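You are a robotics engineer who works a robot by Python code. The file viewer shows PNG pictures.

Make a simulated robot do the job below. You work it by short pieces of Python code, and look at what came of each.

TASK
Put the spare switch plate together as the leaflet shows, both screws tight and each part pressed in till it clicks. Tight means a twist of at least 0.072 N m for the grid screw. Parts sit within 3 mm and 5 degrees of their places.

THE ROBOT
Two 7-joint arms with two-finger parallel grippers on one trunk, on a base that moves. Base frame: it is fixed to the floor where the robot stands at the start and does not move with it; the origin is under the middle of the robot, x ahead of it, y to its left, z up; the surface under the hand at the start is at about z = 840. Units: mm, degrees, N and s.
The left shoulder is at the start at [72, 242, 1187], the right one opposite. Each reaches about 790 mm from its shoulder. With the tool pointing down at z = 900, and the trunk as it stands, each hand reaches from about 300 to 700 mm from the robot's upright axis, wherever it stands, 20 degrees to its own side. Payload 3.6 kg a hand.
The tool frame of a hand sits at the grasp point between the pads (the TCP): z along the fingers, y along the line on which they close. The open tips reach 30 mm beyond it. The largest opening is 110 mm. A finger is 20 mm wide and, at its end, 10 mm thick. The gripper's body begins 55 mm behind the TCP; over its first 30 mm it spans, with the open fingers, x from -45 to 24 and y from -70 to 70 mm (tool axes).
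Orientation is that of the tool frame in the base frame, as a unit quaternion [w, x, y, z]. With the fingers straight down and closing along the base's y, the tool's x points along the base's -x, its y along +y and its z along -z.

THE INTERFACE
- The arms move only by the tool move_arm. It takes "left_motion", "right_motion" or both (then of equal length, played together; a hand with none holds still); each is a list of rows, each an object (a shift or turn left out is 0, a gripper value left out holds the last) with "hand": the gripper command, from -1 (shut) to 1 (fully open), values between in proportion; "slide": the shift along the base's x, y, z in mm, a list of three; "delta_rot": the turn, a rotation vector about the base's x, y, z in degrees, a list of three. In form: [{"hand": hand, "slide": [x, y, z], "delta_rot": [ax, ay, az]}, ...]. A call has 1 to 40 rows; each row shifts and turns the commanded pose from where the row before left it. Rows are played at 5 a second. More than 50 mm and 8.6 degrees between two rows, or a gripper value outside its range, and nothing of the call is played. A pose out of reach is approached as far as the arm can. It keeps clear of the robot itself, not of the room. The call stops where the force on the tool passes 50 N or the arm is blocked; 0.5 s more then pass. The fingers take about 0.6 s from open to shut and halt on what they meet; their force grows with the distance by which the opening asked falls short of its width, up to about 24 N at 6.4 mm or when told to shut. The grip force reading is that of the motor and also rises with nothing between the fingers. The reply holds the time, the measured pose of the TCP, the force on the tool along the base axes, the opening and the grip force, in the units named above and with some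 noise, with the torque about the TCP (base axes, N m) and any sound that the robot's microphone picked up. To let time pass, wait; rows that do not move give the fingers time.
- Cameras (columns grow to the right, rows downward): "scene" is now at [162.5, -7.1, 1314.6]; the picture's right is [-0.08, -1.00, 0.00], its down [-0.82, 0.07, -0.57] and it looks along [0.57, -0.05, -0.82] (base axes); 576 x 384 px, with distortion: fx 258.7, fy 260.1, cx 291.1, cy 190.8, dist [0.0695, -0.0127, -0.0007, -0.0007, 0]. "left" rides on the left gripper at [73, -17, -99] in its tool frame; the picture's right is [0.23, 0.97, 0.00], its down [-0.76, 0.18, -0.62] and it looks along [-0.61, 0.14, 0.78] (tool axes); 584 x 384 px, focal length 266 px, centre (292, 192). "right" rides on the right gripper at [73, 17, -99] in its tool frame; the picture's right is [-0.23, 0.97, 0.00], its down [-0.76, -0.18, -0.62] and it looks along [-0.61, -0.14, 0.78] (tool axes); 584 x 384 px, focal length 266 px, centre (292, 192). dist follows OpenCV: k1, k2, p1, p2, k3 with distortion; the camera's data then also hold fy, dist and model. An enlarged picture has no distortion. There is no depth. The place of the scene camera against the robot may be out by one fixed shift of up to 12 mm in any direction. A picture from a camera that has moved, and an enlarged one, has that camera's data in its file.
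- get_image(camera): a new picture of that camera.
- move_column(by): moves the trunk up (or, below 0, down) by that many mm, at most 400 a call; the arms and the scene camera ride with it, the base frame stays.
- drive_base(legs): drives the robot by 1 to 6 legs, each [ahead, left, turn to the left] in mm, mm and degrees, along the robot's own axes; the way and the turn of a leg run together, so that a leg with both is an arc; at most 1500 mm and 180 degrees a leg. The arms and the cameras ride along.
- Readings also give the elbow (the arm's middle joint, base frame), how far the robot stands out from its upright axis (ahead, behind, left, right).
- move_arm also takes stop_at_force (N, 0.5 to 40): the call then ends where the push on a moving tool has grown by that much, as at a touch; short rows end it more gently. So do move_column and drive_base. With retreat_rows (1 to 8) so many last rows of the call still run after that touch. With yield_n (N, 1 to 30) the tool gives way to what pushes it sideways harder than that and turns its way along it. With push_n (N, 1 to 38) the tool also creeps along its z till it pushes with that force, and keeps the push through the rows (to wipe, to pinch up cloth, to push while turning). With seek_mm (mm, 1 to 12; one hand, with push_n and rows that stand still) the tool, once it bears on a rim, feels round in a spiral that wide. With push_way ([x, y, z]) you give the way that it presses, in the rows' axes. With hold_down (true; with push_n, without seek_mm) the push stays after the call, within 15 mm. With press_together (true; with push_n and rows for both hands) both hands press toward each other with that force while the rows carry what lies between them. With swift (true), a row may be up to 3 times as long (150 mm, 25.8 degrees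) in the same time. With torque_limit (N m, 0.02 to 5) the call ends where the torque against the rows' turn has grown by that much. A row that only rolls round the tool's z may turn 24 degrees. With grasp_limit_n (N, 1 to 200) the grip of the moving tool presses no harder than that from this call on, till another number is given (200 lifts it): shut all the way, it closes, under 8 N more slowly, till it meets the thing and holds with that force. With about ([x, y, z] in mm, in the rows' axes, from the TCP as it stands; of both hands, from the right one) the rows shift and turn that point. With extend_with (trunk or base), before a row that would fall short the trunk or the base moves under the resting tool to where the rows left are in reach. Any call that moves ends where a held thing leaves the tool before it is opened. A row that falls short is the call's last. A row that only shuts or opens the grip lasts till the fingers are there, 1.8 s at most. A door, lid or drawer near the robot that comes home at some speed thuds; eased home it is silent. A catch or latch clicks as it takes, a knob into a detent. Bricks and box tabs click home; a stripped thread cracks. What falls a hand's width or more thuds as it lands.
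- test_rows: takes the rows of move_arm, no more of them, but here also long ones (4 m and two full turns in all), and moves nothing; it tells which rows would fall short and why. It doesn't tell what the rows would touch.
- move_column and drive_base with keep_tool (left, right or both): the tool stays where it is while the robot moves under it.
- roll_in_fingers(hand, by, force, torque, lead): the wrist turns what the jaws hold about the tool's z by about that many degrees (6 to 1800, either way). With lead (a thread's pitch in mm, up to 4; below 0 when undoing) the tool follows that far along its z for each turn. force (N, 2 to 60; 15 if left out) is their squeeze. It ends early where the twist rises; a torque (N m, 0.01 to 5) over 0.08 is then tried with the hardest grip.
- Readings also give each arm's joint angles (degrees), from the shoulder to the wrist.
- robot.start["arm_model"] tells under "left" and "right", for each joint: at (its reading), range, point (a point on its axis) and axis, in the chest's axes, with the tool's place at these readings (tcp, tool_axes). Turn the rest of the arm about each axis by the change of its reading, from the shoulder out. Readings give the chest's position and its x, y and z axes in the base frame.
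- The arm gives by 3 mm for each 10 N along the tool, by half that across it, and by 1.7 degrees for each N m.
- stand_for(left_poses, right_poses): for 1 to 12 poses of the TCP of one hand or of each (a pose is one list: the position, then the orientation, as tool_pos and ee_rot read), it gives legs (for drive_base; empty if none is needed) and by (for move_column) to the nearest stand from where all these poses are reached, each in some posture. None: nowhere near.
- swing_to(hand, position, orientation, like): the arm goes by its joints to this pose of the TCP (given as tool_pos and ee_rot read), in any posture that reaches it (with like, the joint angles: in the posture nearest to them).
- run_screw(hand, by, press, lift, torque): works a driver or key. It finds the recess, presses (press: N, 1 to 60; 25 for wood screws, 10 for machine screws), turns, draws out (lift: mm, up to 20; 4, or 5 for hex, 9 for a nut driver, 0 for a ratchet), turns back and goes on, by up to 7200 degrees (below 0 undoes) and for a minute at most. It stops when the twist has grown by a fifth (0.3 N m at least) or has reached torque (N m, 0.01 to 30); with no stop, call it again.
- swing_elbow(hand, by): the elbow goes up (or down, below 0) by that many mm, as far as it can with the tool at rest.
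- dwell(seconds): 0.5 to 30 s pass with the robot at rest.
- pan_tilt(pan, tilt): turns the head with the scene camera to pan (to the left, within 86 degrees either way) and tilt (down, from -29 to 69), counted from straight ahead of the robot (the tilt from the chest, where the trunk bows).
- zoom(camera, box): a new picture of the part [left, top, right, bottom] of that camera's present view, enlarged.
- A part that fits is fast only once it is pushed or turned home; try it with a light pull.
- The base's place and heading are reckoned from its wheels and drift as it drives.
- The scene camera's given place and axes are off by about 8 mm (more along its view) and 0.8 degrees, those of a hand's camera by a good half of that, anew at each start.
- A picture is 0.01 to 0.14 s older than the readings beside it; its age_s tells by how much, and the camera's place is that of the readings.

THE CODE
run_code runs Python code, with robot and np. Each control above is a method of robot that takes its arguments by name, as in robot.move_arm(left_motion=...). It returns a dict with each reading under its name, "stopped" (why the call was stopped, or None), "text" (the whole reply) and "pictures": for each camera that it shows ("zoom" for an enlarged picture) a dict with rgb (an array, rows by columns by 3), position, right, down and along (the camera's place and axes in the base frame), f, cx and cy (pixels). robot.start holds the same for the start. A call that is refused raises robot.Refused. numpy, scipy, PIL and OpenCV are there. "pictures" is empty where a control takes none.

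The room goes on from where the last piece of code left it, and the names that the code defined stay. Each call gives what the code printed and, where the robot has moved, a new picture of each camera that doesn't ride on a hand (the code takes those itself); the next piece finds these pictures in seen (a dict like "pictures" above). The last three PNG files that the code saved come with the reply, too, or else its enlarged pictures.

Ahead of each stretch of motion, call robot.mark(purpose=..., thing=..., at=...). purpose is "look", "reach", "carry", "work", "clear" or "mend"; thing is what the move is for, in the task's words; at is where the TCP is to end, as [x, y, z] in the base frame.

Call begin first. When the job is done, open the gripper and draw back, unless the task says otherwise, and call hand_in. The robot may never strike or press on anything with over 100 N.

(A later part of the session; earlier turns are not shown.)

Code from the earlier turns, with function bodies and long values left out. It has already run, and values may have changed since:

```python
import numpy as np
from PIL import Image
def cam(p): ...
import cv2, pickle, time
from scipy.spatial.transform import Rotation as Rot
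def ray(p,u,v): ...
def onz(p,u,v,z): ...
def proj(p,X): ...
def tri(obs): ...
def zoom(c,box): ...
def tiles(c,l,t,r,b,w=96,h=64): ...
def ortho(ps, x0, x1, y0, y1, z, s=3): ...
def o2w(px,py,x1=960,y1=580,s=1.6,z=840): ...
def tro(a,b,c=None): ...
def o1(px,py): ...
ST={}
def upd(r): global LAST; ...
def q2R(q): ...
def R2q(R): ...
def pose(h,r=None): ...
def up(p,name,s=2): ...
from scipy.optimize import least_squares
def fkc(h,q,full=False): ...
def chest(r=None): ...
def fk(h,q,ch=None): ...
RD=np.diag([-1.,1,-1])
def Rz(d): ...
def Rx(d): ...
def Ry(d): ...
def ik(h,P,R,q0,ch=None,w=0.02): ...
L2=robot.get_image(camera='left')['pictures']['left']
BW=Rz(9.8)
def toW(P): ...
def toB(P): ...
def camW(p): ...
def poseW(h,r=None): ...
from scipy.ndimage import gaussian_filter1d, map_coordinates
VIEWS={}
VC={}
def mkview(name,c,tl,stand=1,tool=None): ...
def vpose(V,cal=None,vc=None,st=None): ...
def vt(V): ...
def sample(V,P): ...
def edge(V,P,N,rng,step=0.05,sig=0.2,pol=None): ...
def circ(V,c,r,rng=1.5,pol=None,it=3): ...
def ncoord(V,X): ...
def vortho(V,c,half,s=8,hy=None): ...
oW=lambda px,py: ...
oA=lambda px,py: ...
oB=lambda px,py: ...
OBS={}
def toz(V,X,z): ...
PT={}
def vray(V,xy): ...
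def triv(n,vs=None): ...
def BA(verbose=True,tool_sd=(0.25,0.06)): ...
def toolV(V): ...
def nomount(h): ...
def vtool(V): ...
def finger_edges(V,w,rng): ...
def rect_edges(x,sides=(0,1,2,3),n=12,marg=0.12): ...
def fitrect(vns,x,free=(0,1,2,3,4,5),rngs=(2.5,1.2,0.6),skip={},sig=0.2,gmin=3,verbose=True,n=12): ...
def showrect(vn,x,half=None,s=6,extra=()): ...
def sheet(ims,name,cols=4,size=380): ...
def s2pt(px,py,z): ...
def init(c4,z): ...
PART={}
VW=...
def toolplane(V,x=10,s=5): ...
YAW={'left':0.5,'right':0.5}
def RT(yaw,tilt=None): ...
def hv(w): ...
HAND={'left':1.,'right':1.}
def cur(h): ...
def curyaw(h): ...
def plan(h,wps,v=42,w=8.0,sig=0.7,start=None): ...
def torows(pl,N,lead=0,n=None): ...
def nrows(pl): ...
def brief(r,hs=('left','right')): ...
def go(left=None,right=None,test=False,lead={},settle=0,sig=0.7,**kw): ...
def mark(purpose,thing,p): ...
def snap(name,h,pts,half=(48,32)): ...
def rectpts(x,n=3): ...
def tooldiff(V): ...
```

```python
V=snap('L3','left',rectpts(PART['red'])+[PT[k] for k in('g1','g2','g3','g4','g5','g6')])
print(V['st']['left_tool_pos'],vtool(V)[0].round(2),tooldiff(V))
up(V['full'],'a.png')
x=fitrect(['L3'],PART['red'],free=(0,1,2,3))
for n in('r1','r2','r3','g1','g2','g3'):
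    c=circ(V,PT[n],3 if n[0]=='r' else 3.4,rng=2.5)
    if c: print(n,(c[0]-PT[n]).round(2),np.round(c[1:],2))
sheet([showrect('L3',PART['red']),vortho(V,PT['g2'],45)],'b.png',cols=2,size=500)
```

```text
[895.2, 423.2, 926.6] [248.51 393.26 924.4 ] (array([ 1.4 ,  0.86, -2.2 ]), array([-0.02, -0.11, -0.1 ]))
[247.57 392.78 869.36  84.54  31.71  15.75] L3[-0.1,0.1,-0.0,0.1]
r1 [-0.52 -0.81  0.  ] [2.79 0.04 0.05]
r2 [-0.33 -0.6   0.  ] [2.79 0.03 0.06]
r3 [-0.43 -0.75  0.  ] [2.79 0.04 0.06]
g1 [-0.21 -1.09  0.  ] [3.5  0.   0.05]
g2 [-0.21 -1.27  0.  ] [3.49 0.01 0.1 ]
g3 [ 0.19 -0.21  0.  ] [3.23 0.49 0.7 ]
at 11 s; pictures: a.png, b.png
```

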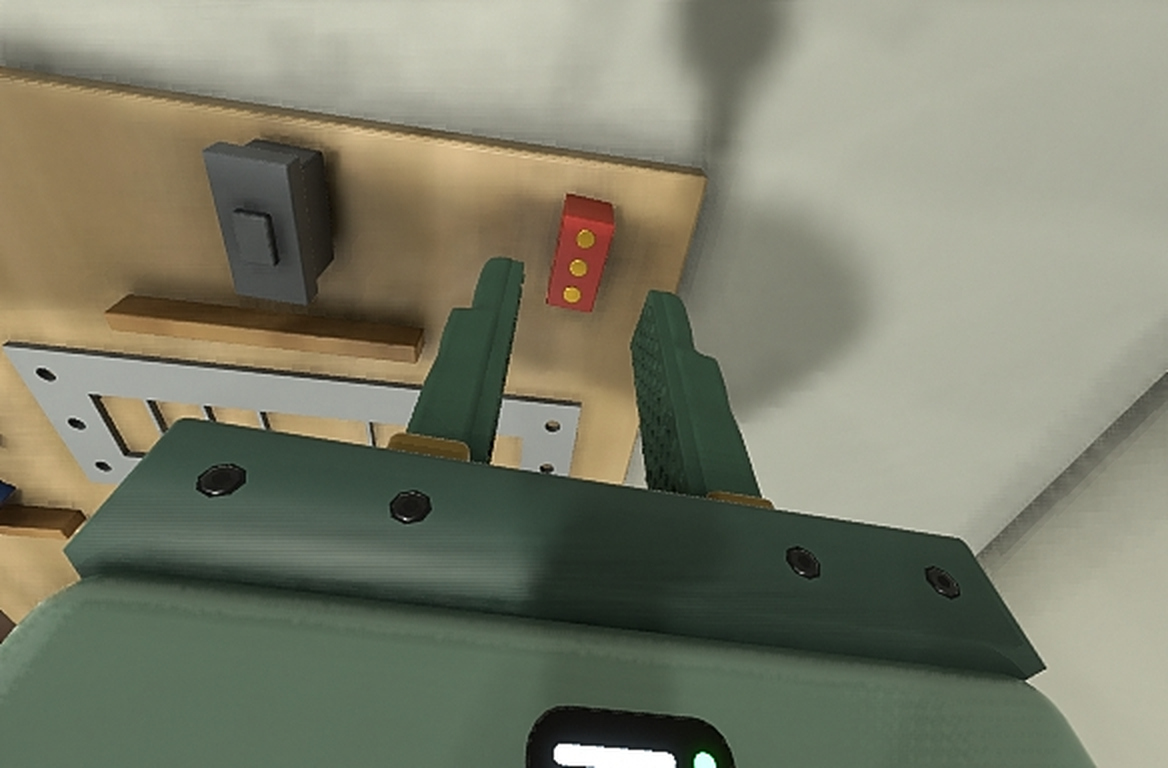

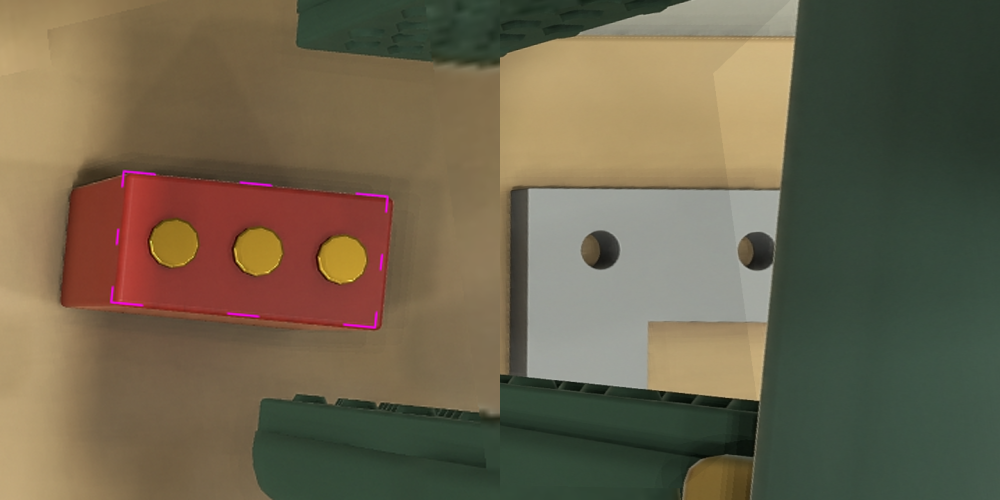

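```python
def addobs(vn,names,rng=2.0,q=0.15):
    V=VIEWS[vn]; out=[]
    for n in names:
        r0={'r':2.8,'b':2.8,'n':2.8,'g':3.5,'k':3.25}[n[0]]
        if n=='k1': r0=4.3
        if n in('bL','bR'): r0=2.75
        c=circ(V,PT[n],r0,rng=rng)
        if c and c[3]<q and abs(c[1]-r0)<0.25: OBS[vn,n]=ncoord(V,c[0]); out.append(f'{n}{(c[0]-PT[n])[:2].round(2)}')
    print(vn,*out)
addobs('L3','r1 r2 r3 g1 g2 g4 g5 g6'.split(),rng=2.5,q=0.2)
sd=BA()
for n in ['g2','g5','r2','b2','n2','k1','bL','bR']: print(n,PT[n].round(1),sd[n].round(1))
V=snap('tmp','right',[]); print('right',tooldiff(V))
```

```text
L3 r1[-0.52 -0.81] r2[-0.33 -0.6 ] r3[-0.43 -0.75] g1[-0.21 -1.09] g2[-0.21 -1.27] g4[-1.37 -1.31] g5[-1.3  -1.43] g6[-1.33 -1.63]
left [ 0.98 -0.17 -4.8  -0.35 -0.1   0.02] [0.3  0.7  0.77 0.07 0.06 0.08]
right [ 0.1   2.1  -3.42 -0.03  0.08 -0.16] [0.31 0.86 0.87 0.07 0.07 0.08]
stand [-2.23 -1.27  0.08]
L0 [-0.03 -0.09  0.09  0.01  0.01  0.03] rms 0.03 []
L2 [-0.02  0.14 -0.23 -0.05 -0.01 -0.06] rms 0.08 []
L3 [ 0.01 -0.07  0.13  0.03 -0.    0.03] rms 0.01 []
R0 [ 0.02  0.02 -0.02 -0.   -0.   -0.02] rms 0.13 []
R2 [ 0.06 -0.01  0.02  0.    0.    0.02] rms 0.05 []
S0 [-10.34  -1.45  12.61   0.17  -0.17   0.26] rms 0.14 []
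S2 [-10.72  -1.14  11.94   0.16  -0.12   0.3 ] rms 0.18 []
g2 [246.2 278.9 853.7] [0.3 0.4 1. ]
g5 [ 35.9 280.5 853.7] [0.3 0.3 1. ]
r2 [247.5 393.  870.2] [0.3 0.4 1. ]
b2 [-36.  229.6 870.3] [0.3 0.3 1. ]
n2 [ 111.5 -119.3  870.2] [0.6 0.4 1. ]
k1 [ 97.5  -3.3 880. ] [0.5 0.3 1. ]
bL [ -5.2 107.1 894.6] [0.4 0.3 1. ]
bR [  -6.7 -103.2  894.6] [0.6 0.4 1. ]
right (array([ 0.09, -0.3 , -0.94]), array([-0.03,  0.  ,  0.02]))
at 11 s; pictures: none, as the robot has not moved
```

```python
r=upd(robot.dwell(seconds=0.5)); brief(r)
for h in('left','right'):
    V=snap('tmp',h,[]); print(h,vtool(V)[0].round(2),tooldiff(V),'fk',toW(fk(h,ST[h+'_joint angles'])[0]).round(2))
print(r['text'])
```

```text
t=12.0 stopped=None
 left P=[247.6 392.3 926.8] yaw=-95.6 lean=[-0.2  0.3] w=34.2 grip=0.0 F=[-0.3 -0.4  0.1] T=[0.   0.   0.01] q=[79, 34, -57, 45, 101, -115, -52]
 right P=[  28.3 -288.7 1129.8] yaw=0.4 lean=[-0.1 -0. ] w=109.9 grip=0.0 F=[-0.1 -0.4 -0.1] T=[-0.02 -0.01  0.03] q=[137, 62, -110, 118, -107, 117, -165]
  left_mean force: [-0.02, 0.23, -0.04] | right_mean force: [-0.61, 0.01, 0.07]
left [249.   393.12 924.52] (array([ 1.37,  0.84, -2.28]), array([-0.11, -0.06, -0.1 ])) fk [249.27 392.9  924.88]
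right [  28.42 -288.97 1128.75] (array([ 0.08, -0.3 , -1.05]), array([-0.03,  0.01,  0.02])) fk [  28.82 -288.27 1130.02]
time_s: 12.0
left_tool_pos: [895.7, 423.0, 926.8]
left_ee_rot: [-0.003, 0.795, 0.606, 0.001]
left_wrist_force: [-0.4, -0.3, 0.1]
left_mean force: [-0.02, 0.23, -0.04]
left_wrist_torque: [0.0, 0.0, 0.01]
left_width: 34.2
left_finger_force: 0.0
left_joint angles: [78.9, 33.5, -56.7, 45.2, 100.8, -114.8, -51.8]
left_elbow: [610.9, 475.9, 1110.3]
right_tool_pos: [563.7, -210.7, 1129.8]
right_ee_rot: [-0.001, 0.082, 0.997, 0.0]
right_wrist_force: [-0.2, -0.4, -0.1]
right_mean force: [-0.61, 0.01, 0.07]
right_wrist_torque: [-0.02, -0.01, 0.03]
right_width: 109.9
right_finger_force: 0.0
right_joint angles: [137.2, 62.4, -110.0, 118.5, -106.7, 116.7, -165.1]
right_elbow: [339.4, -393.3, 1285.2]
trunk travel left (down, up): [-303.0, 460.0]
robot x, y, heading: [213.2, 138.4, -9.3]
stands out: [684.0, 293.0, 490.0, 577.0]
chest position: [269.7, 132.6, 1188.7]
chest axes: [[0.976, -0.1619, -0.1457], [0.1637, 0.9865, 0.0], [0.1437, -0.0238, 0.9893]]
head pan, tilt: [0.1, 52.0]
at 12 s; pictures: scene
```

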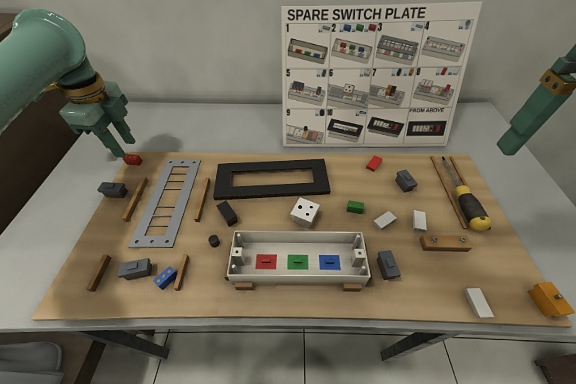

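```python
VW.update(pR='S2 L2 R0',pG='S2 L2',pB='S2 R0',rim='S2 R0 S0',grid='S2 L2 S0',cover='S2 L2 S0',cwin='S2 L2 S0',rail='S2 L2 L0',block='S2 R2 R0')
def refit():
    for n in VW:
        x=PART[n].copy(); x[2]+=PT['b2'][2]-refit.z
        PART[n]=fitrect(VW[n].split(),x,free=(0,1,2,3),rngs=(0.9,0.5),verbose=False)
    refit.z=PT['b2'][2]
refit.z=869.6; refit()
print({n:PART[n][:4].round(2).tolist() for n in PART})
def cur(h):
    p=camW(robot.get_image(camera=h)['pictures'][h]); U,_,Vt=np.linalg.svd(np.stack([p['right'],p['down'],p['along']],1))
    return vtool(dict(cam=h,pos=p['position'],R=U@Vt))
def brief(r,hs=('left','right')):
    s=f"t={r['time_s']} stopped={r['stopped']}"
    for h in hs:
        P,R=cur(h); tl=np.degrees(R[:2,2]); y=np.degrees(np.arctan2(-R[0,1],R[1,1])); y+=360*np.round((YAW[h]-y)/360)
        s+=f"\n {h} P={P.round(2)} d={(poseW(h,r)[0]-P).round(1)} yaw={y:.2f} lean={tl.round(2)} w={r[h+'_width']} grip={r[h+'_finger_force']} F={(BW@np.array(r[h+'_wrist_force'])).round(1)} T={(BW@np.array(r[h+'_wrist_torque'])).round(2)} q={np.round(r[h+'_joint angles']).astype(int).tolist()}"
    known=('time_s','left_','right_','trunk travel','robot x','stands out','chest ','head pan')
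    ex=[l for l in r['text'].split('\n') if not l.startswith(known) or 'mean' in l]
    print(s+(('\n  '+' | '.join(ex)) if ex else ''))
def grip(h,w=0,**kw):
    r=upd(robot.move_arm(**{h+'_motion':[{'hand':hv(w)}]},**kw)); HAND[h]=hv(w); brief(r,[h]); return r
ZB=849.6
x=fitrect(['L3'],PART['red'],free=(0,1,2,3))
go(left=[dict(p=[x[0],x[1],x[2]-14+30],yaw=x[3]-180,v=16)])
V=snap('L4','left',rectpts(x)); x=fitrect(['L4'],x,free=(0,1,2,3),skip={'L4':(2,)},rngs=(1.5,.7))
P,R=vtool(V); print('part in tool',(R.T@(x[:3]-P)).round(2))
sheet([V['full']['rgb'],showrect('L4',x)],'a.png',cols=2,size=600)
```

```text
{'red': [247.42, 392.98, 869.59, 84.57], 'green': [111.64, -119.35, 869.18, 78.76], 'blue': [-35.93, 229.59, 869.42, -38.51], 'swA': [151.99, 394.21, 876.8, 86.54], 'swB': [-22.04, 282.39, 876.39, 102.72], 'swC': [-15.78, -155.76, 876.78, 8.18], 'swD': [178.28, -238.72, 876.3, 17.49], 'sock': [92.63, -13.49, 879.42, 64.71], 'black': [89.65, 143.71, 879.8, 36.66], 'orange': [-66.03, -390.45, 879.11, 8.11], 'w1': [82.81, -175.45, 859.16, -55.59], 'w2': [82.35, -243.73, 859.07, -13.96], 'w3': [-70.49, -289.24, 859.27, 2.55], 'rr': [242.76, -185.08, 859.3, -36.1], 'pR': [-5.5, 60.0, 853.9, 89.6], 'pG': [-5.94, 1.94, 853.92, 89.62], 'pB': [-6.33, -56.12, 853.91, 89.6], 'rim': [-5.71, 2.01, 893.92, 89.6], 'grid': [141.15, 279.77, 853.62, -0.44], 'cover': [193.84, 59.17, 862.21, 93.91], 'cwin': [193.47, 59.26, 862.57, 93.91], 'rail': [-24.57, 207.28, 863.69, -0.25], 'rail2': [135.64, 206.08, 862.82, -0.36], 'rail3': [136.68, 346.31, 862.84, -0.3], 'block': [32.31, -273.79, 866.22, 89.63]}
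[247.55 392.78 869.09  84.59  31.71  15.75] L3[-0.1,0.1,-0.0,0.1]
t=13.6 stopped=None
 left P=[246.69 392.57 885.07] d=[-0.1 -1.   1.1] yaw=-95.68 lean=[-0.17 -0.31] w=34.2 grip=0.1 F=[-0.6 -0.5 -0.2] T=[ 0.01 -0.03 -0.01] q=[76, 32, -56, 42, 97, -108, -57]
  left joints allow a turn about the tool's z of: [110.0, -230.0]
[246.49 393.08 870.98  84.5   31.71  15.75] L4[0.0,0.0,-,-0.0]
part in tool [ 0.57 -0.22 14.09]
at 14 s; pictures: scene, a.png
```

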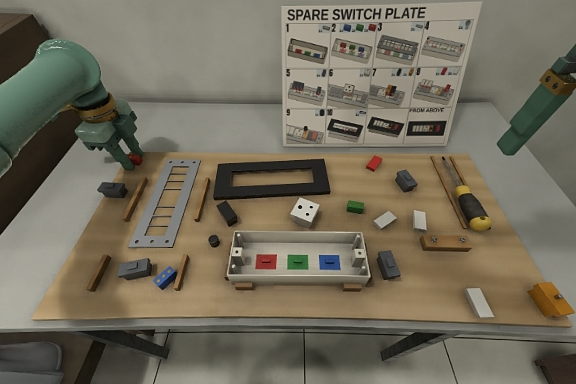

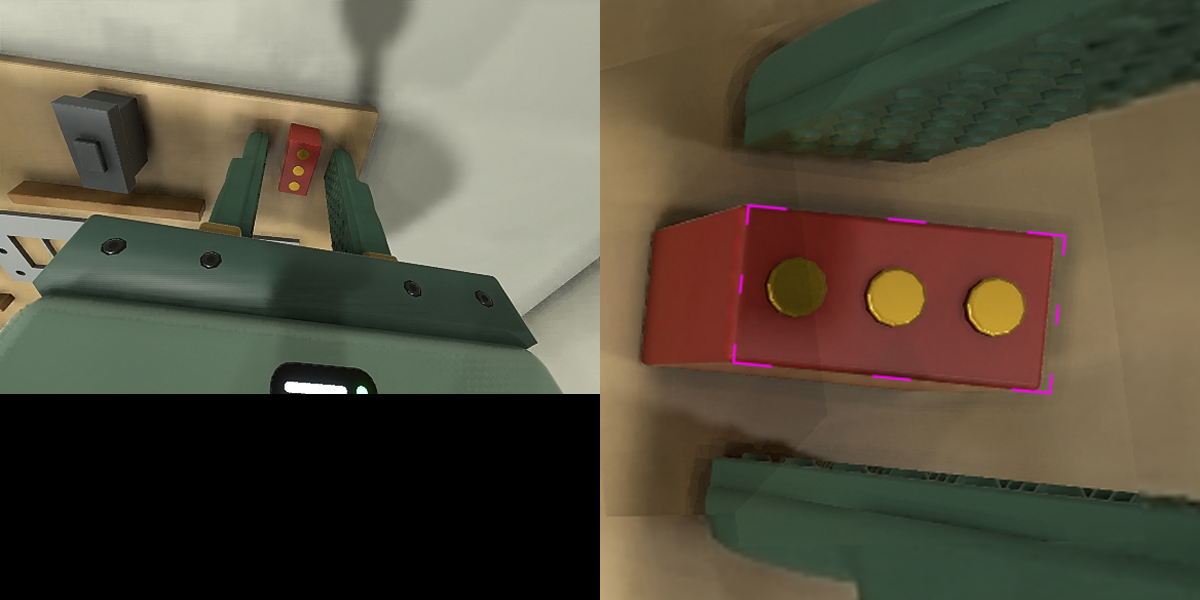

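```python
def term_pose(V,x,rng=1.8):
    u=Rz(x[3])[:,0]; cs=[circ(V,np.array(x[:3])+[0,0,.75]+u*10.05*k,2.8,rng=rng) for k in(-1,0,1)]
    C=np.array([c[0] for c in cs]); d=C[2]-C[0]
    print('  dots',[np.round(c[1:],2).tolist() for c in cs],'pitch',(np.linalg.norm(d)/2).round(3))
    return np.r_[C.mean(0)[:2],x[2],np.degrees(np.arctan2(d[1],d[0])),x[4:]]
print(term_pose(VIEWS['L3'],PART['red']).round(2)); print(term_pose(VIEWS['L4'],PART['red']).round(2))
addobs('L4','r1 r2 r3 g4'.split(),rng=2.5,q=0.2)
grip('left')
V=snap('L5','left',rectpts(x)); x=term_pose(V,PART['red']); print(x.round(2))
P,R=vtool(V); HELD={'left':(R.T@(x[:3]-P),R.T@Rz(x[3]))}; print('part in tool',HELD['left'][0].round(2),HELD['left'][1].round(3))
sheet([V['full']['rgb'],showrect('L5',x)],'a.png',cols=2,size=600)
```

```text
dots [[2.77, 0.04, 0.05], [2.77, 0.04, 0.05], [2.77, 0.04, 0.06]] pitch 10.011
[247.53 393.08 869.59  84.54  31.71  15.75]
  dots [[2.79, 0.05, 0.06], [2.78, 0.05, 0.05], [2.95, 0.03, 0.05]] pitch 9.999
[246.71 392.96 869.59  84.21  31.71  15.75]
L4 r1[-0.76 -0.17] r2[-0.84 -0.1 ] r3[-0.85 -0.14]
t=14.5 stopped=None
 left P=[246.8  393.42 885.45] d=[ 0.5 -1.8  0.3] yaw=-95.58 lean=[-0.1  -0.28] w=15.6 grip=23.6 F=[-0.3  0.   0.1] T=[-0.02 -0.02  0.02] q=[76, 32, -56, 42, 97, -108, -57]
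  left_mean force: [-0.09, -0.11, 0.12] | right_mean force: [0.07, 0.08, -0.29] | left joints allow a turn about the tool's z of: [110.0, -230.0]
  dots [[2.8, 0.02, 0.06], [2.79, 0.05, 0.05], [2.95, 0.02, 0.05]] pitch 10.023
[246.78 392.25 869.59  84.05  31.71  15.75]
part in tool [-1.08  0.11 15.86] [[ 1.     0.006 -0.005]
 [ 0.006 -1.    -0.001]
 [-0.005  0.001 -1.   ]]
at 15 s; pictures: scene, a.png
```

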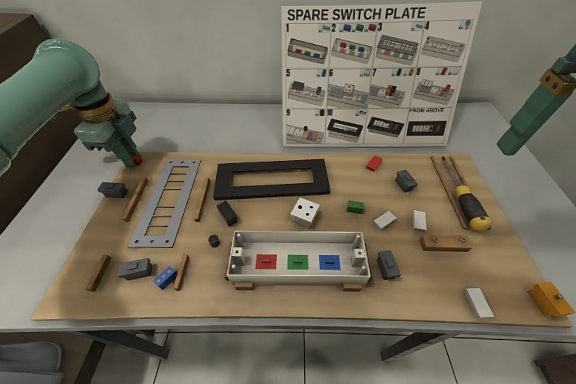

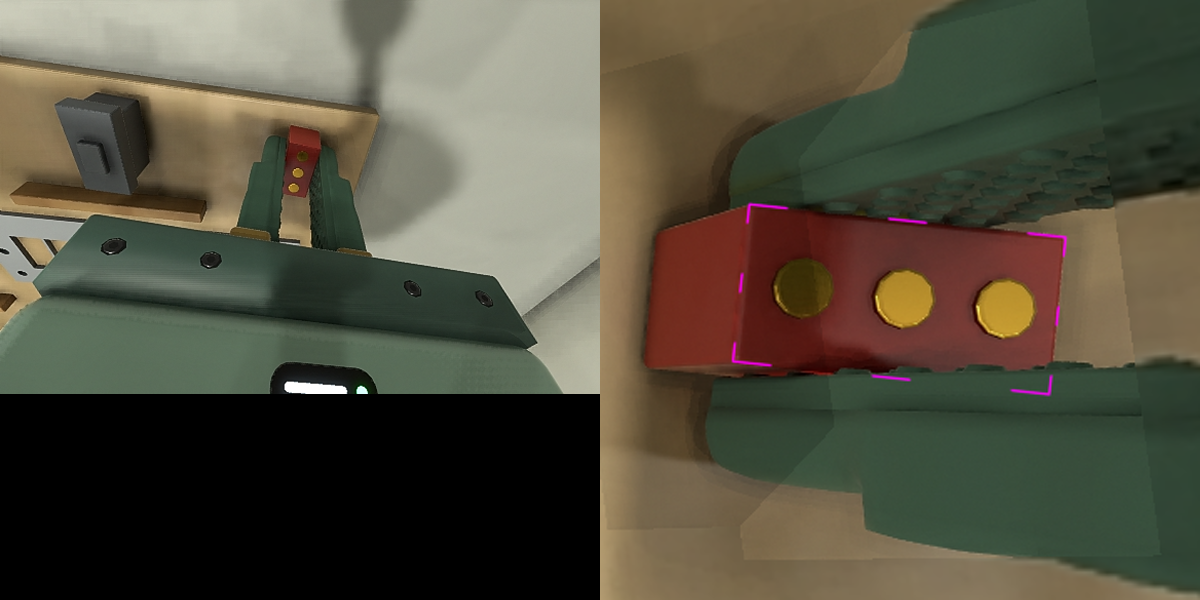

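```python
for vn in('L3','L4','L5'): fitrect([vn],PART['swA'],free=(0,1,3),rngs=(2,1,.7),sig=0.35)
V=snap('L5b','left',rectpts(PART['swA'])+rectpts(x)); fitrect(['L5b'],PART['swA'],free=(0,1,3),rngs=(2,1,.7))
print(vtool(V)[0].round(2),term_pose(V,PART['red']).round(2))
for vn in('L3','L4','L5','L5b'): print(vtool(VIEWS[vn])[0].round(2),VIEWS[vn]['sd'].round(2),VIEWS[vn]['full']['age_s'])
```

```text
[151.98 394.56 876.8   86.92  44.76  22.19] L3[-0.2,-0.5,-0.1,-0.1]
[151.23 394.48 876.8   86.68  44.76  22.19] L4[0.1,-0.1,0.1,-0.4]
[152.05 394.18 876.8   86.77  44.76  22.19] L5[0.0,-0.0,0.0,-0.5]
[152.02 394.09 876.8   86.64  44.76  22.19] L5b[-0.1,-0.1,-0.0,-0.3]
  dots [[2.8, 0.01, 0.06], [2.79, 0.05, 0.06], [2.95, 0.01, 0.05]] pitch 10.026
[246.8  393.42 885.45] [246.78 392.25 869.59  84.04  31.71  15.75]
[248.51 393.26 924.4 ] [0. 0. 0.] 0.05
[246.69 392.57 885.07] [0. 0. 0.] 0.043
[246.8  393.42 885.45] [0. 0. 0.] 0.056
[246.8  393.42 885.45] [0. 0. 0.] 0.056
at 15 s; pictures: 213_zoom.png, 214_zoom.png, 215_zoom.png
```

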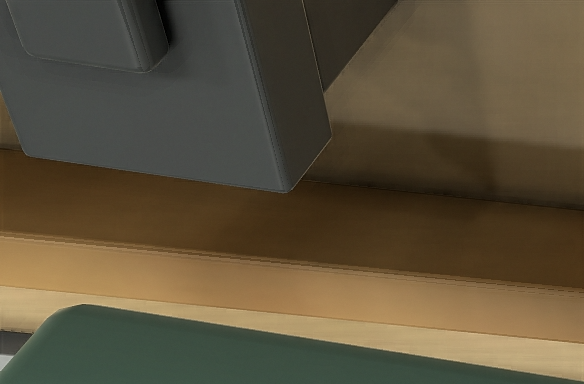

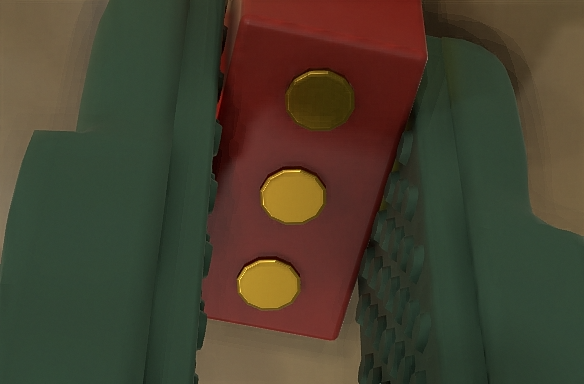

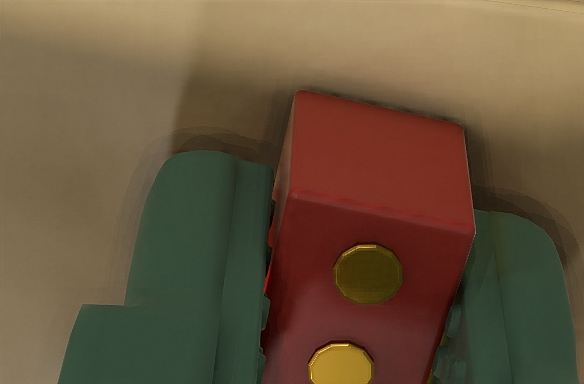

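```python
OBS={k:v for k,v in OBS.items() if k[0]!='L4'}
_go=go
def go(*a,rest=1.0,**k):
    global brief
    b=brief; brief=lambda *x,**y:None
    try: r=_go(*a,**k)
    finally: brief=b
    if r is not None:
        time.sleep(rest); brief(r,[h for h in('left','right') if k.get(h)])
    return r
def place_pose(h,top,yaw,near):
    prel,Rrel=HELD[h]; R=Rz(yaw)@Rrel.T; y=np.degrees(np.arctan2(-R[0,1],R[1,1])); y+=360*np.round((near-y)/360)
    return np.array(top,float)-RT(y)@prel,y
P,y=place_pose('left',[-5.5,60.0,853.9+20+13],89.6,-90); print(P,y)
p0=cur('left')[0]
mark('carry','red terminal',P-[0,0,13])
go(left=[dict(p=[p0[0],p0[1],935],v=25),dict(p=[P[0]+10,P[1]+14,968],yaw=y),dict(p=[P[0],P[1],945],v=25),dict(p=P,v=18)])
V=snap('L6','left',rectpts(PART['pR'])+rectpts(PART['pG'])+[PT['bL'],PT['bR'],PT['k1'],P-[0,0,16]])
up(V['full'],'a.png')
Image.fromarray(vortho(V,PART['pR'][:3],45,8,70)).save('b.png')
```

```text
[ -5.61091549  61.08410188 902.76415064] -90.03334247122801
t=18.4 stopped=None
 left P=[ -6.48  59.45 902.36] d=[ 0.7 -1.3  0. ] yaw=-90.04 lean=[0.14 0.14] w=15.6 grip=24.5 F=[ 0.5 -0.4 -0.5] T=[-0.01 -0.01 -0.01] q=[76, 25, -85, 118, 109, -118, 40]
  left joints allow a turn about the tool's z of: [230.0, -140.0]
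at 18 s; pictures: scene, a.png, b.png
```

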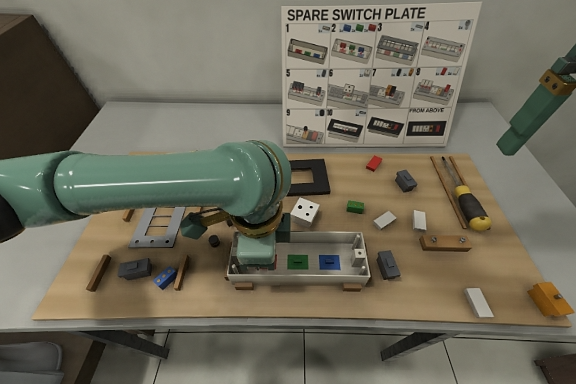

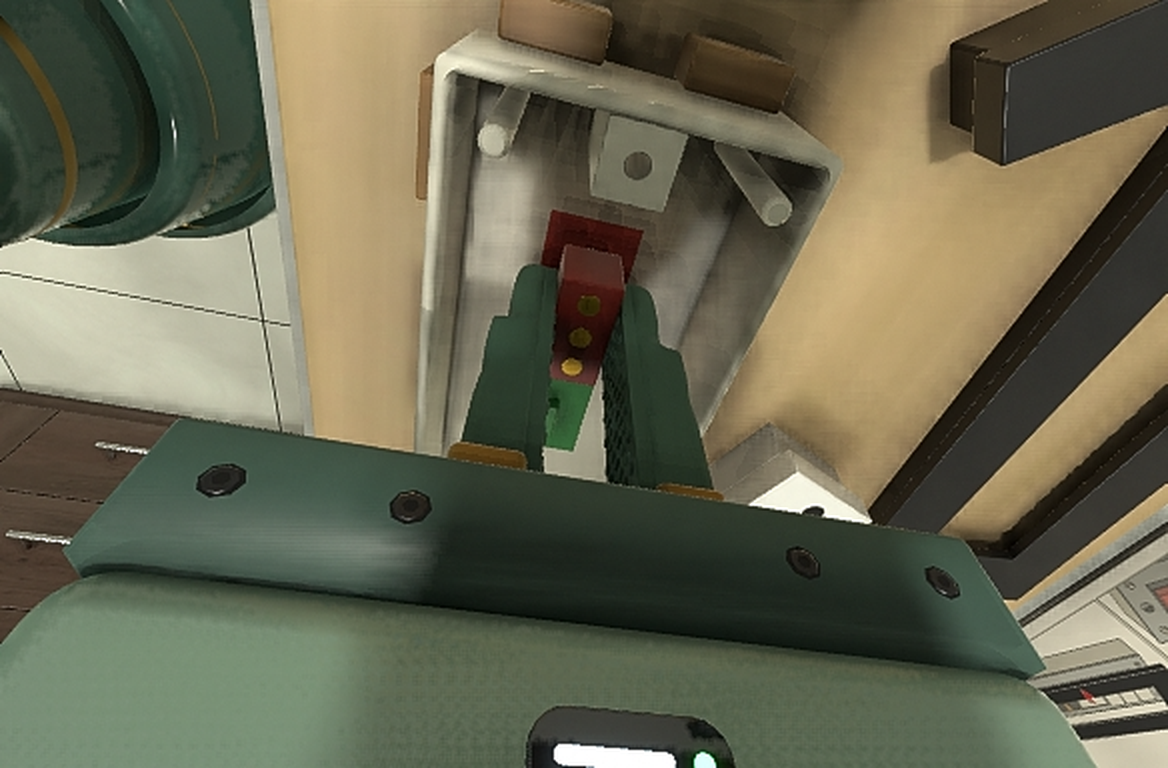

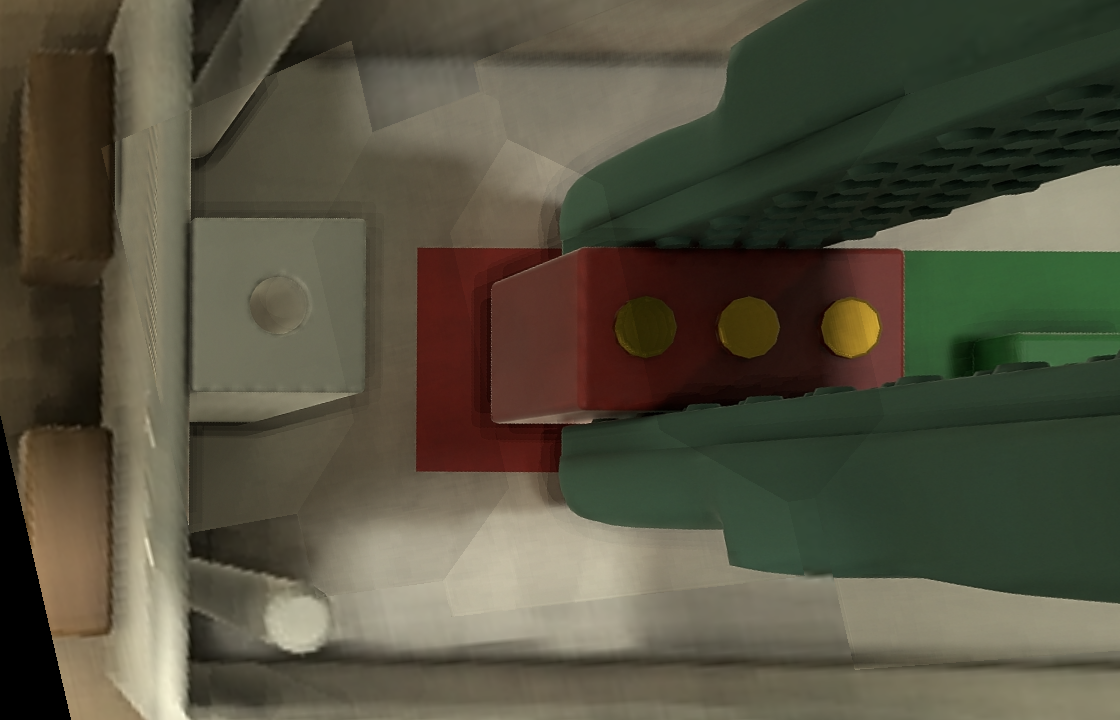

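```python
def local(V,circs=(),lines=(),prior=(3,3,1.5,0.15),rngs=(2.0,0.7),gmin=4,c0=None):
    """shift (and turn) of the mapped features as this picture shows them. circs: (X,r); lines: (A,B,N)"""
    pos,_=vpose(V); x=np.zeros(4); c0=np.array([-6,2,0.]) if c0 is None else np.array(c0)
    T=lambda X,x:(np.asarray(X,float)-c0)@Rz(x[3]).T+c0+x[:3]
    for rng in rngs:
        E=[]
        for i,(X,r) in enumerate(circs):
            c=circ(V,T(X,x),r,rng=rng)
            if c and c[3]<0.2 and abs(c[1]-r)<.3:
                for N in([1,0,0],[0,1,0]):
                    for _ in range(4): E.append((f'c{i}{"al"[N[1]]}',np.array(X,float),np.array(N,float),c[0]-pos))
        for i,(A,B_,N) in enumerate(lines):
            k=np.linspace(0,1,8)[:,None]; X=np.array(A)*(1-k)+np.array(B_)*k; NN=np.tile(np.array(N,float),(8,1))
            t,g=edge(V,T(X,x),NN,rng)
            for Xi,Pi,gi in zip(X,T(X,x)+NN*t[:,None],g):
                if gi>gmin: E.append((f'l{i}',Xi,NN[0],Pi-pos))
        def f(x):
            o=[]
            for _,X,N,d in E:
                Y=T(X,x); o.append(N@(pos+d*(Y[2]-pos[2])/d[2]-Y))
            return np.r_[o,0.1*x/np.array(prior)]
        s=least_squares(f,x,loss='cauchy',f_scale=0.25); x=s.x
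    ids=[e[0] for e in E]
    print('  local shift',x.round(2),{i:round(float(np.median([r for r,j in zip(s.fun,ids) if j==i])),2) for i in dict.fromkeys(ids)})
    return lambda X:T(X,x),x
BYAW=-0.40; BC=np.array([-5.94,1.94,0])
def bx(a,l,z): return BC+Rz(BYAW)@np.array([a,l,0.])+[0,0,z]
UA=Rz(BYAW)[:,0]; UL=Rz(BYAW)[:,1]
def patchlines(l0,side=1,ext=14):
    z=853.9; e=l0+19*side
    return [(bx(-12,e,z),bx(12,e,z),UL*side),(bx(14,e-side,z),bx(14,e-ext*side,z),UA),(bx(-14,e-side,z),bx(-14,e-ext*side,z),-UA)]
T,sh=local(V,[(PT['bL'],2.75)],patchlines(58.06))
P,R=vtool(V); x=np.r_[P+R@HELD['left'][0],89.6,31.7,15.75]; x=term_pose(V,x); print('held',x.round(2),(R.T@(x[:3]-P)).round(2))
print('seat',T(bx(0,58.06,853.9)).round(2))
```

```text
local shift [ 0.01 -1.16 -0.16  0.04] {'l0': 0.01, 'l1': 0.01, 'l2': 0.0}
  dots [[2.8, 0.04, 0.06], [2.97, 0.05, 0.05], [2.98, 0.04, 0.06]] pitch 9.961
held [ -6.28  58.28 886.49  89.69  31.7   15.75] [-1.2   0.16 15.86]
seat [ -5.56  58.84 853.74]
at 18 s; pictures: none, as the robot has not moved
```

```python
def rel(h,d,dyaw=0,n=None,v=6,**kw):
    d=np.array(d,float); n=n or max(1,int(np.ceil(np.linalg.norm(d)/v)))
    rows=[{'slide':(BW.T@d/n).round(3).tolist(),'delta_rot':[0,0,dyaw/n]} for _ in range(n)]; YAW[h]+=dyaw
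    r=upd(robot.move_arm(**{h+'_motion':rows},**kw)); time.sleep(1.0); brief(r,[h]); return r
def press(h,f,n=6,d=(0,0,0),**kw):
    rows=[{'slide':(BW.T@np.array(d,float)).round(3).tolist()}]+[{} for _ in range(n-1)]
    r=upd(robot.move_arm(**{h+'_motion':rows},push_n=f,**kw)); brief(r,[h]); return r
def heldterm(V,h):
    P,R=vtool(V); x=np.r_[P+R@HELD[h][0],89.6,31.7,15.75]; x=term_pose(V,x); print('  held',x[:4].round(2),'in tool',(R.T@(x[:3]-P)).round(2)); return x
mark('work','red terminal',[-5.6,60,889.7])
rel('left',[0.72,0.56,-6.5])
V=snap('L7','left',rectpts(PART['pR'])+[PT['bL'],cur('left')[0]-[0,0,16]])
T,sh=local(V,[(PT['bL'],2.75)],patchlines(58.06,ext=8),prior=(3,3,.3,.1)); x=heldterm(V,'left'); print((T(bx(0,58.06,873.9))-x[:3]).round(2))
up(V['full'],'a.png',1)
```

```text
t=19.3 stopped=None
 left P=[ -5.82  60.99 895.71] d=[-0.2 -0.2  2. ] yaw=-89.96 lean=[0.23 0.28] w=15.6 grip=24.2 F=[-0.8 -0.1 -0.2] T=[-0.02 -0.   -0.02] q=[75, 25, -85, 117, 108, -118, 40]
  left joints allow a turn about the tool's z of: [230.0, -140.0]
  local shift [-0.03 -0.24 -0.59  0.04] {'l0': -0.01, 'l1': -0.03, 'l2': -0.01}
  dots [[2.79, 0.05, 0.05], [2.97, 0.05, 0.05], [2.98, 0.03, 0.05]] pitch 9.938
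  held [ -5.6   59.87 879.85  89.76] in tool [-1.2   0.16 15.86]
[ 0.   -0.11 -6.54]
at 19 s; pictures: scene, a.png
```

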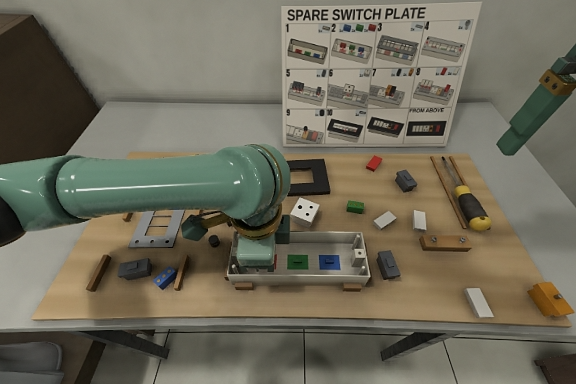

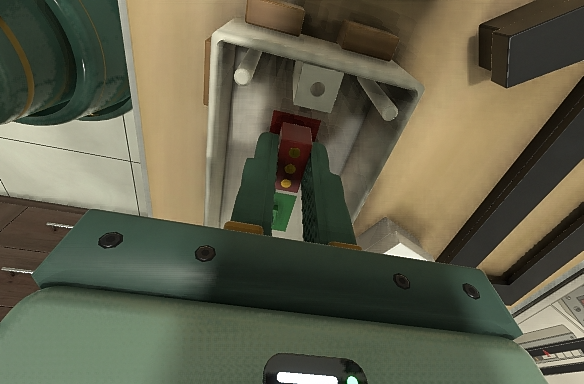

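```python
r=press('left',14,n=7)
V=snap('L8','left',rectpts(PART['pR'])+[PT['bL'],cur('left')[0]-[0,0,16]])
T,sh=local(V,[(PT['bL'],2.75)],patchlines(58.06,ext=5)); x=heldterm(V,'left'); print((T(bx(0,58.06,873.9))-x[:3]).round(2))
Image.fromarray(vortho(V,PART['pR'][:3],30,10,60)).save('a.png')
```

```text
t=20.8 stopped=None
 left P=[ -5.02  60.88 888.27] d=[ 0.3 -1.1  1.3] yaw=-89.69 lean=[ 0.22 -0.24] w=15.6 grip=24.3 F=[ 0.1 -1.1 11.9] T=[-0.11  0.02 -0.01] q=[73, 25, -85, 117, 106, -116, 39]
  left_mean force: [-0.12, -1.14, 7.34] | right_mean force: [0.04, -0.14, -0.06] | left joints allow a turn about the tool's z of: [230.0, -140.0] | heard: snap
  local shift [ 0.63  0.22 -0.41  0.01] {'l0': 0.0, 'l1': 0.01, 'l2': -0.0}
  dots [[2.8, 0.05, 0.06], [2.98, 0.04, 0.05], [2.97, 0.05, 0.05]] pitch 10.005
  held [ -4.78  59.62 872.41  90.1 ] in tool [-1.2   0.17 15.86]
[-0.14  0.6   1.08]
at 21 s; pictures: scene, a.png
```

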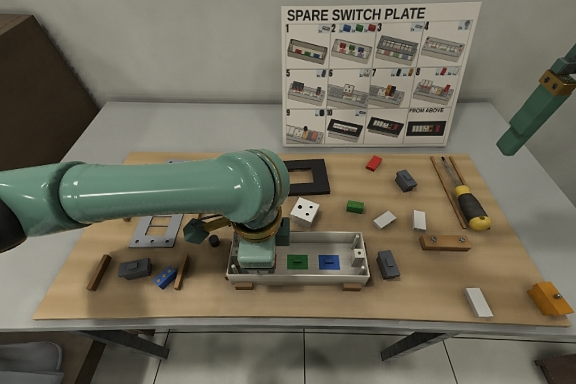

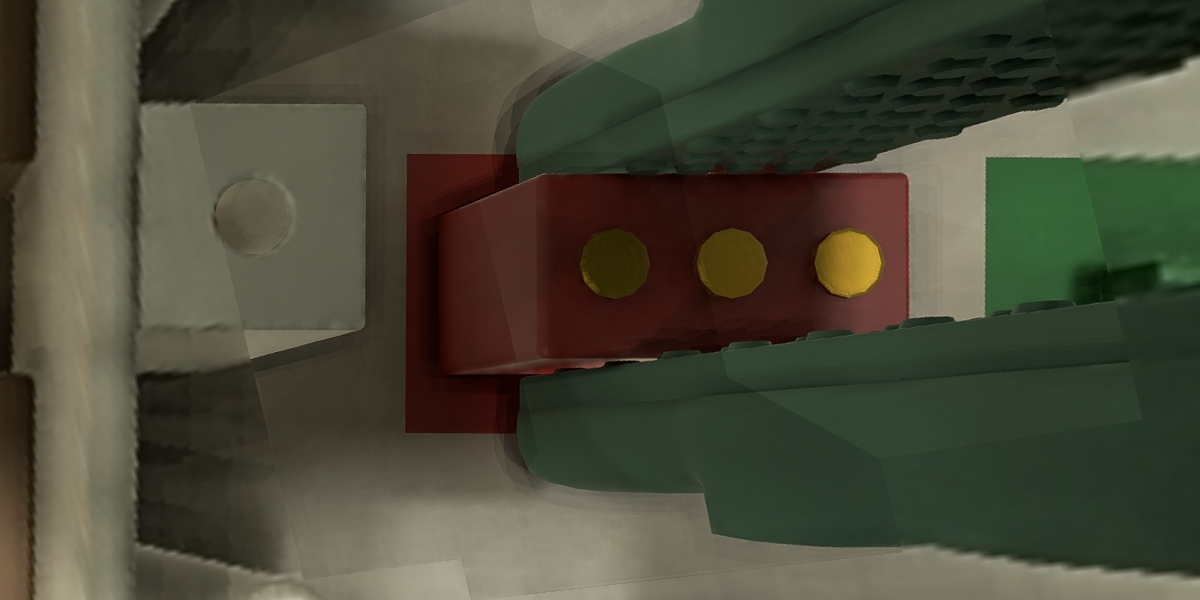

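```python
def grip(h,w=0,quiet=False,**kw):
    hs=h if isinstance(h,(list,tuple)) else [h]; ws=w if isinstance(w,(list,tuple)) else [w]*len(hs)
    r=upd(robot.move_arm(**{a+'_motion':[{'hand':hv(b)}] for a,b in zip(hs,ws)},**kw))
    for a,b in zip(hs,ws): HAND[a]=hv(b)
    if not quiet: time.sleep(0.6)
    brief(r,hs); return r
mark('clear','red terminal',[-5.5,61,950])
grip('left',30,quiet=True)
p0=cur('left')[0]; b=PART['blue']; g=PART['green']
mark('reach','blue terminal and green terminal',[b[0],b[1],895])
go(left=[dict(p=[p0[0],p0[1],955],v=30),dict(p=[b[0],b[1]-10,955],yaw=b[3]),dict(p=[b[0],b[1],920],v=20)],
   right=[dict(p=[g[0],g[1],965],yaw=g[3]-90,w=48),dict(p=[g[0],g[1],922],v=22)])
VL=snap('L9','left',rectpts(b)+rectpts(PART['rail'])); VR=snap('R3','right',rectpts(g)+[PT[k] for k in('k1','k2','k3','bR')]+rectpts(PART['pB']))
xb=term_pose(VL,b); xg=term_pose(VR,g); print(xb.round(2),b.round(2)); print(xg.round(2),g.round(2))
addobs('L9','b1 b2 b3 g4 g5 g6'.split()); addobs('R3','n1 n2 n3 k1 k2 k3 bR'.split())
sheet([VL['full']['rgb'],VR['full']['rgb']],'a.png',cols=2,size=700)
```

```text
t=22.3 stopped=None
 left P=[ -5.05  60.77 888.46] d=[ 0.3 -1.1  1.2] yaw=-89.70 lean=[ 0.14 -0.25] w=30.8 grip=0.0 F=[ 0.5 -0.1 -0.1] T=[ 0.01 -0.01  0.02] q=[74, 25, -85, 117, 106, -116, 39]
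  left_mean force: [-0.24, 0.06, 0.26] | right_mean force: [0.28, 0.06, -0.25] | left joints allow a turn about the tool's z of: [230.0, -140.0]
t=25.6 stopped=None
 left P=[-36.76 229.13 915.04] d=[ 0.8 -0.1  1.3] yaw=-38.81 lean=[-0.23  0.17] w=30.8 grip=0.0 F=[0.9 0.7 0.6] T=[-0.   -0.03  0.03] q=[79, 60, -87, 136, 107, -106, 70]
 right P=[ 111.71 -117.82  920.76] d=[-0.4 -1.6  3.7] yaw=-10.92 lean=[0.02 0.12] w=47.9 grip=0.1 F=[-0.3 -0.1 -0.1] T=[0.02 0.01 0.02] q=[102, 29, -108, 99, -115, 88, -125]
  left joints allow a turn about the tool's z of: [250.0, -100.0] | right joints allow a turn about the tool's z of: [320.0, -50.0]
  dots [[2.96, 0.01, 0.05], [2.95, 0.0, 0.05], [2.94, 0.01, 0.05]] pitch 10.042
  dots [[2.96, 0.04, 0.05], [2.96, 0.01, 0.05], [2.97, 0.03, 0.04]] pitch 9.994
[-36.09 227.92 869.42 -38.46  31.94  15.65] [-35.93 229.59 869.42 -38.51  31.94  15.65]
[ 112.06 -117.94  869.18   78.89   31.85   15.68] [ 111.64 -119.35  869.18   78.76   31.85   15.68]
L9 b1[-0.16 -1.57] b2[-0.18 -1.62] b3[-0.19 -1.6 ] g4[-0.27 -1.36]
R3 n1[0.38 1.4 ] n2[0.43 1.42] n3[0.43 1.47] k1[0.21 1.13] k2[0.24 1.14]
at 26 s; pictures: scene, a.png
```

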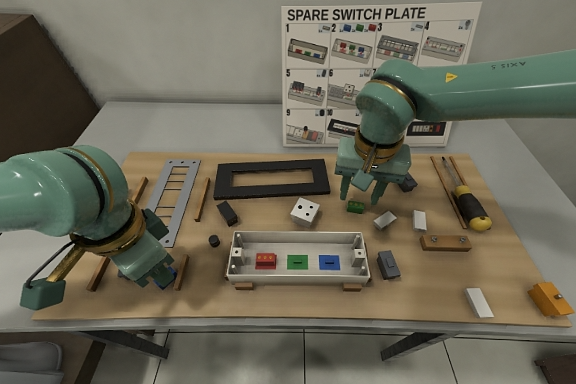

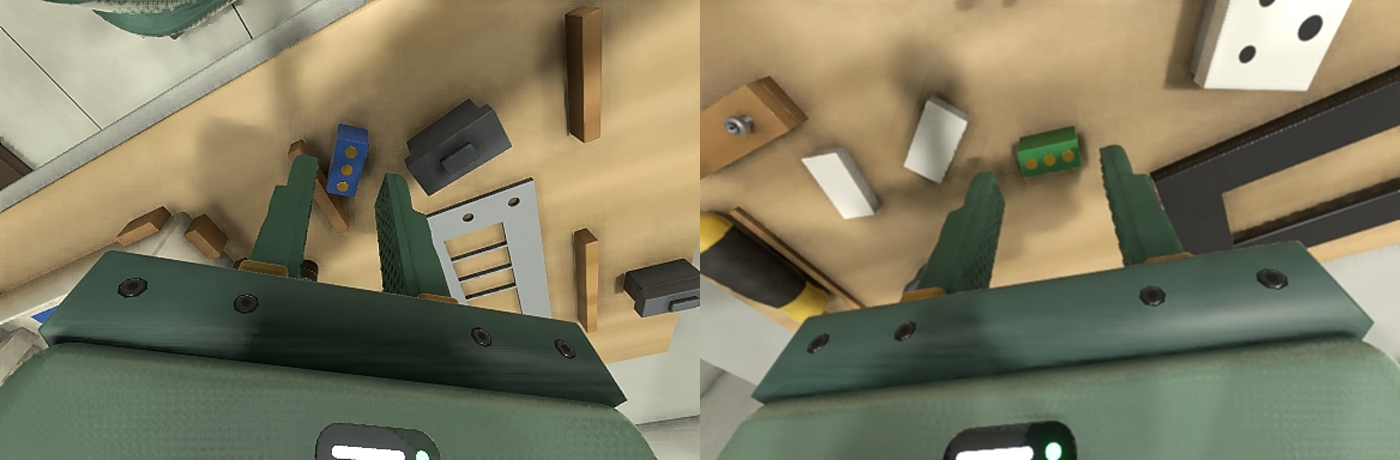

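```python
T,sh=local(VL,[(PT['b1'],2.9),(PT['b2'],2.9),(PT['b3'],2.9),(PT['g4'],3.5),(PT['g5'],3.5)],[(p[0],p[-1],n[0]) for s,p,n in rect_edges(np.r_[-40,207.3,863.7,-.3,26,7.6],sides=(1,3))],c0=PT['b2']*[1,1,0])
pb=T(PART['blue'][:3]); 
T,sh=local(VR,[(PT['n1'],2.9),(PT['n2'],2.9),(PT['n3'],2.9),(PT['k1'],4.3),(PT['k2'],3.25)],c0=PT['n2']*[1,1,0])
pg=T(PART['green'][:3]); print(pb,pg)
mark('reach','blue terminal and green terminal',pb+[0,0,25.3])
go(left=[dict(p=pb+[0,0,25.3],yaw=xb[3],v=12,w=28)],right=[dict(p=pg+[0,0,16],yaw=xg[3]-90,v=16)])
VL=snap('L10','left',rectpts(b)); VR=snap('R4','right',rectpts(g))
for V,x0 in((VL,b),(VR,g)):
    x=term_pose(V,x0,rng=2.5); P,R=vtool(V); print(x.round(2),(R.T@(x[:3]-P)).round(2))
sheet([zoom('left',[220,90,380,200])['rgb'],zoom('right',[210,90,370,200])['rgb']],'a.png',cols=2,size=600)
```

```text
local shift [-0.21 -1.54  0.06  0.13] {'c0a': 0.01, 'c0l': -0.03, 'c1a': -0.0, 'c1l': -0.07, 'c2a': 0.01, 'c2l': -0.03, 'c3a': 0.06, 'c3l': 0.01, 'c4a': -0.08, 'c4l': 0.03, 'l0': 0.22, 'l1': 0.03}
  local shift [ 0.58  1.36 -0.37  0.12] {'c0a': -0.0, 'c0l': -0.01, 'c1a': 0.01, 'c1l': -0.0, 'c2a': -0.0, 'c2l': 0.02, 'c3a': 0.0, 'c3l': 0.02, 'c4a': -0.01, 'c4l': -0.03}
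[-36.13251374 228.05381306 869.47592413] [ 112.2173585  -117.99255717  868.8072001 ]
t=27.5 stopped=None
 left P=[-36.21 227.21 895.45] d=[1.1 0.6 1.2] yaw=-38.31 lean=[-0.31  0.14] w=28.7 grip=0.0 F=[-0.2  0.3  0.7] T=[-0.01 -0.03  0.  ] q=[76, 60, -88, 134, 103, -104, 69]
 right P=[ 110.84 -118.86  886.48] d=[ 0.4 -1.   1.1] yaw=-11.50 lean=[-0.22  0.12] w=47.9 grip=0.1 F=[-0.1  0.1  0.1] T=[-0.02 -0.02 -0.02] q=[98, 28, -109, 96, -117, 84, -124]
  left joints allow a turn about the tool's z of: [240.0, -100.0] | right joints allow a turn about the tool's z of: [320.0, -50.0]
  dots [[2.96, 0.0, 0.05], [2.96, 0.01, 0.05], [2.95, 0.01, 0.05]] pitch 10.035
[-35.64 227.51 869.42 -38.52  31.94  15.65] [-0.41  0.63 26.03]
  dots [[2.99, 0.03, 0.03], [2.97, 0.03, 0.05], [2.98, 0.03, 0.04]] pitch 10.074
[ 111.53 -119.26  869.18   78.78   31.85   15.68] [-0.83 -0.28 17.3 ]
at 28 s; pictures: scene, a.png
```

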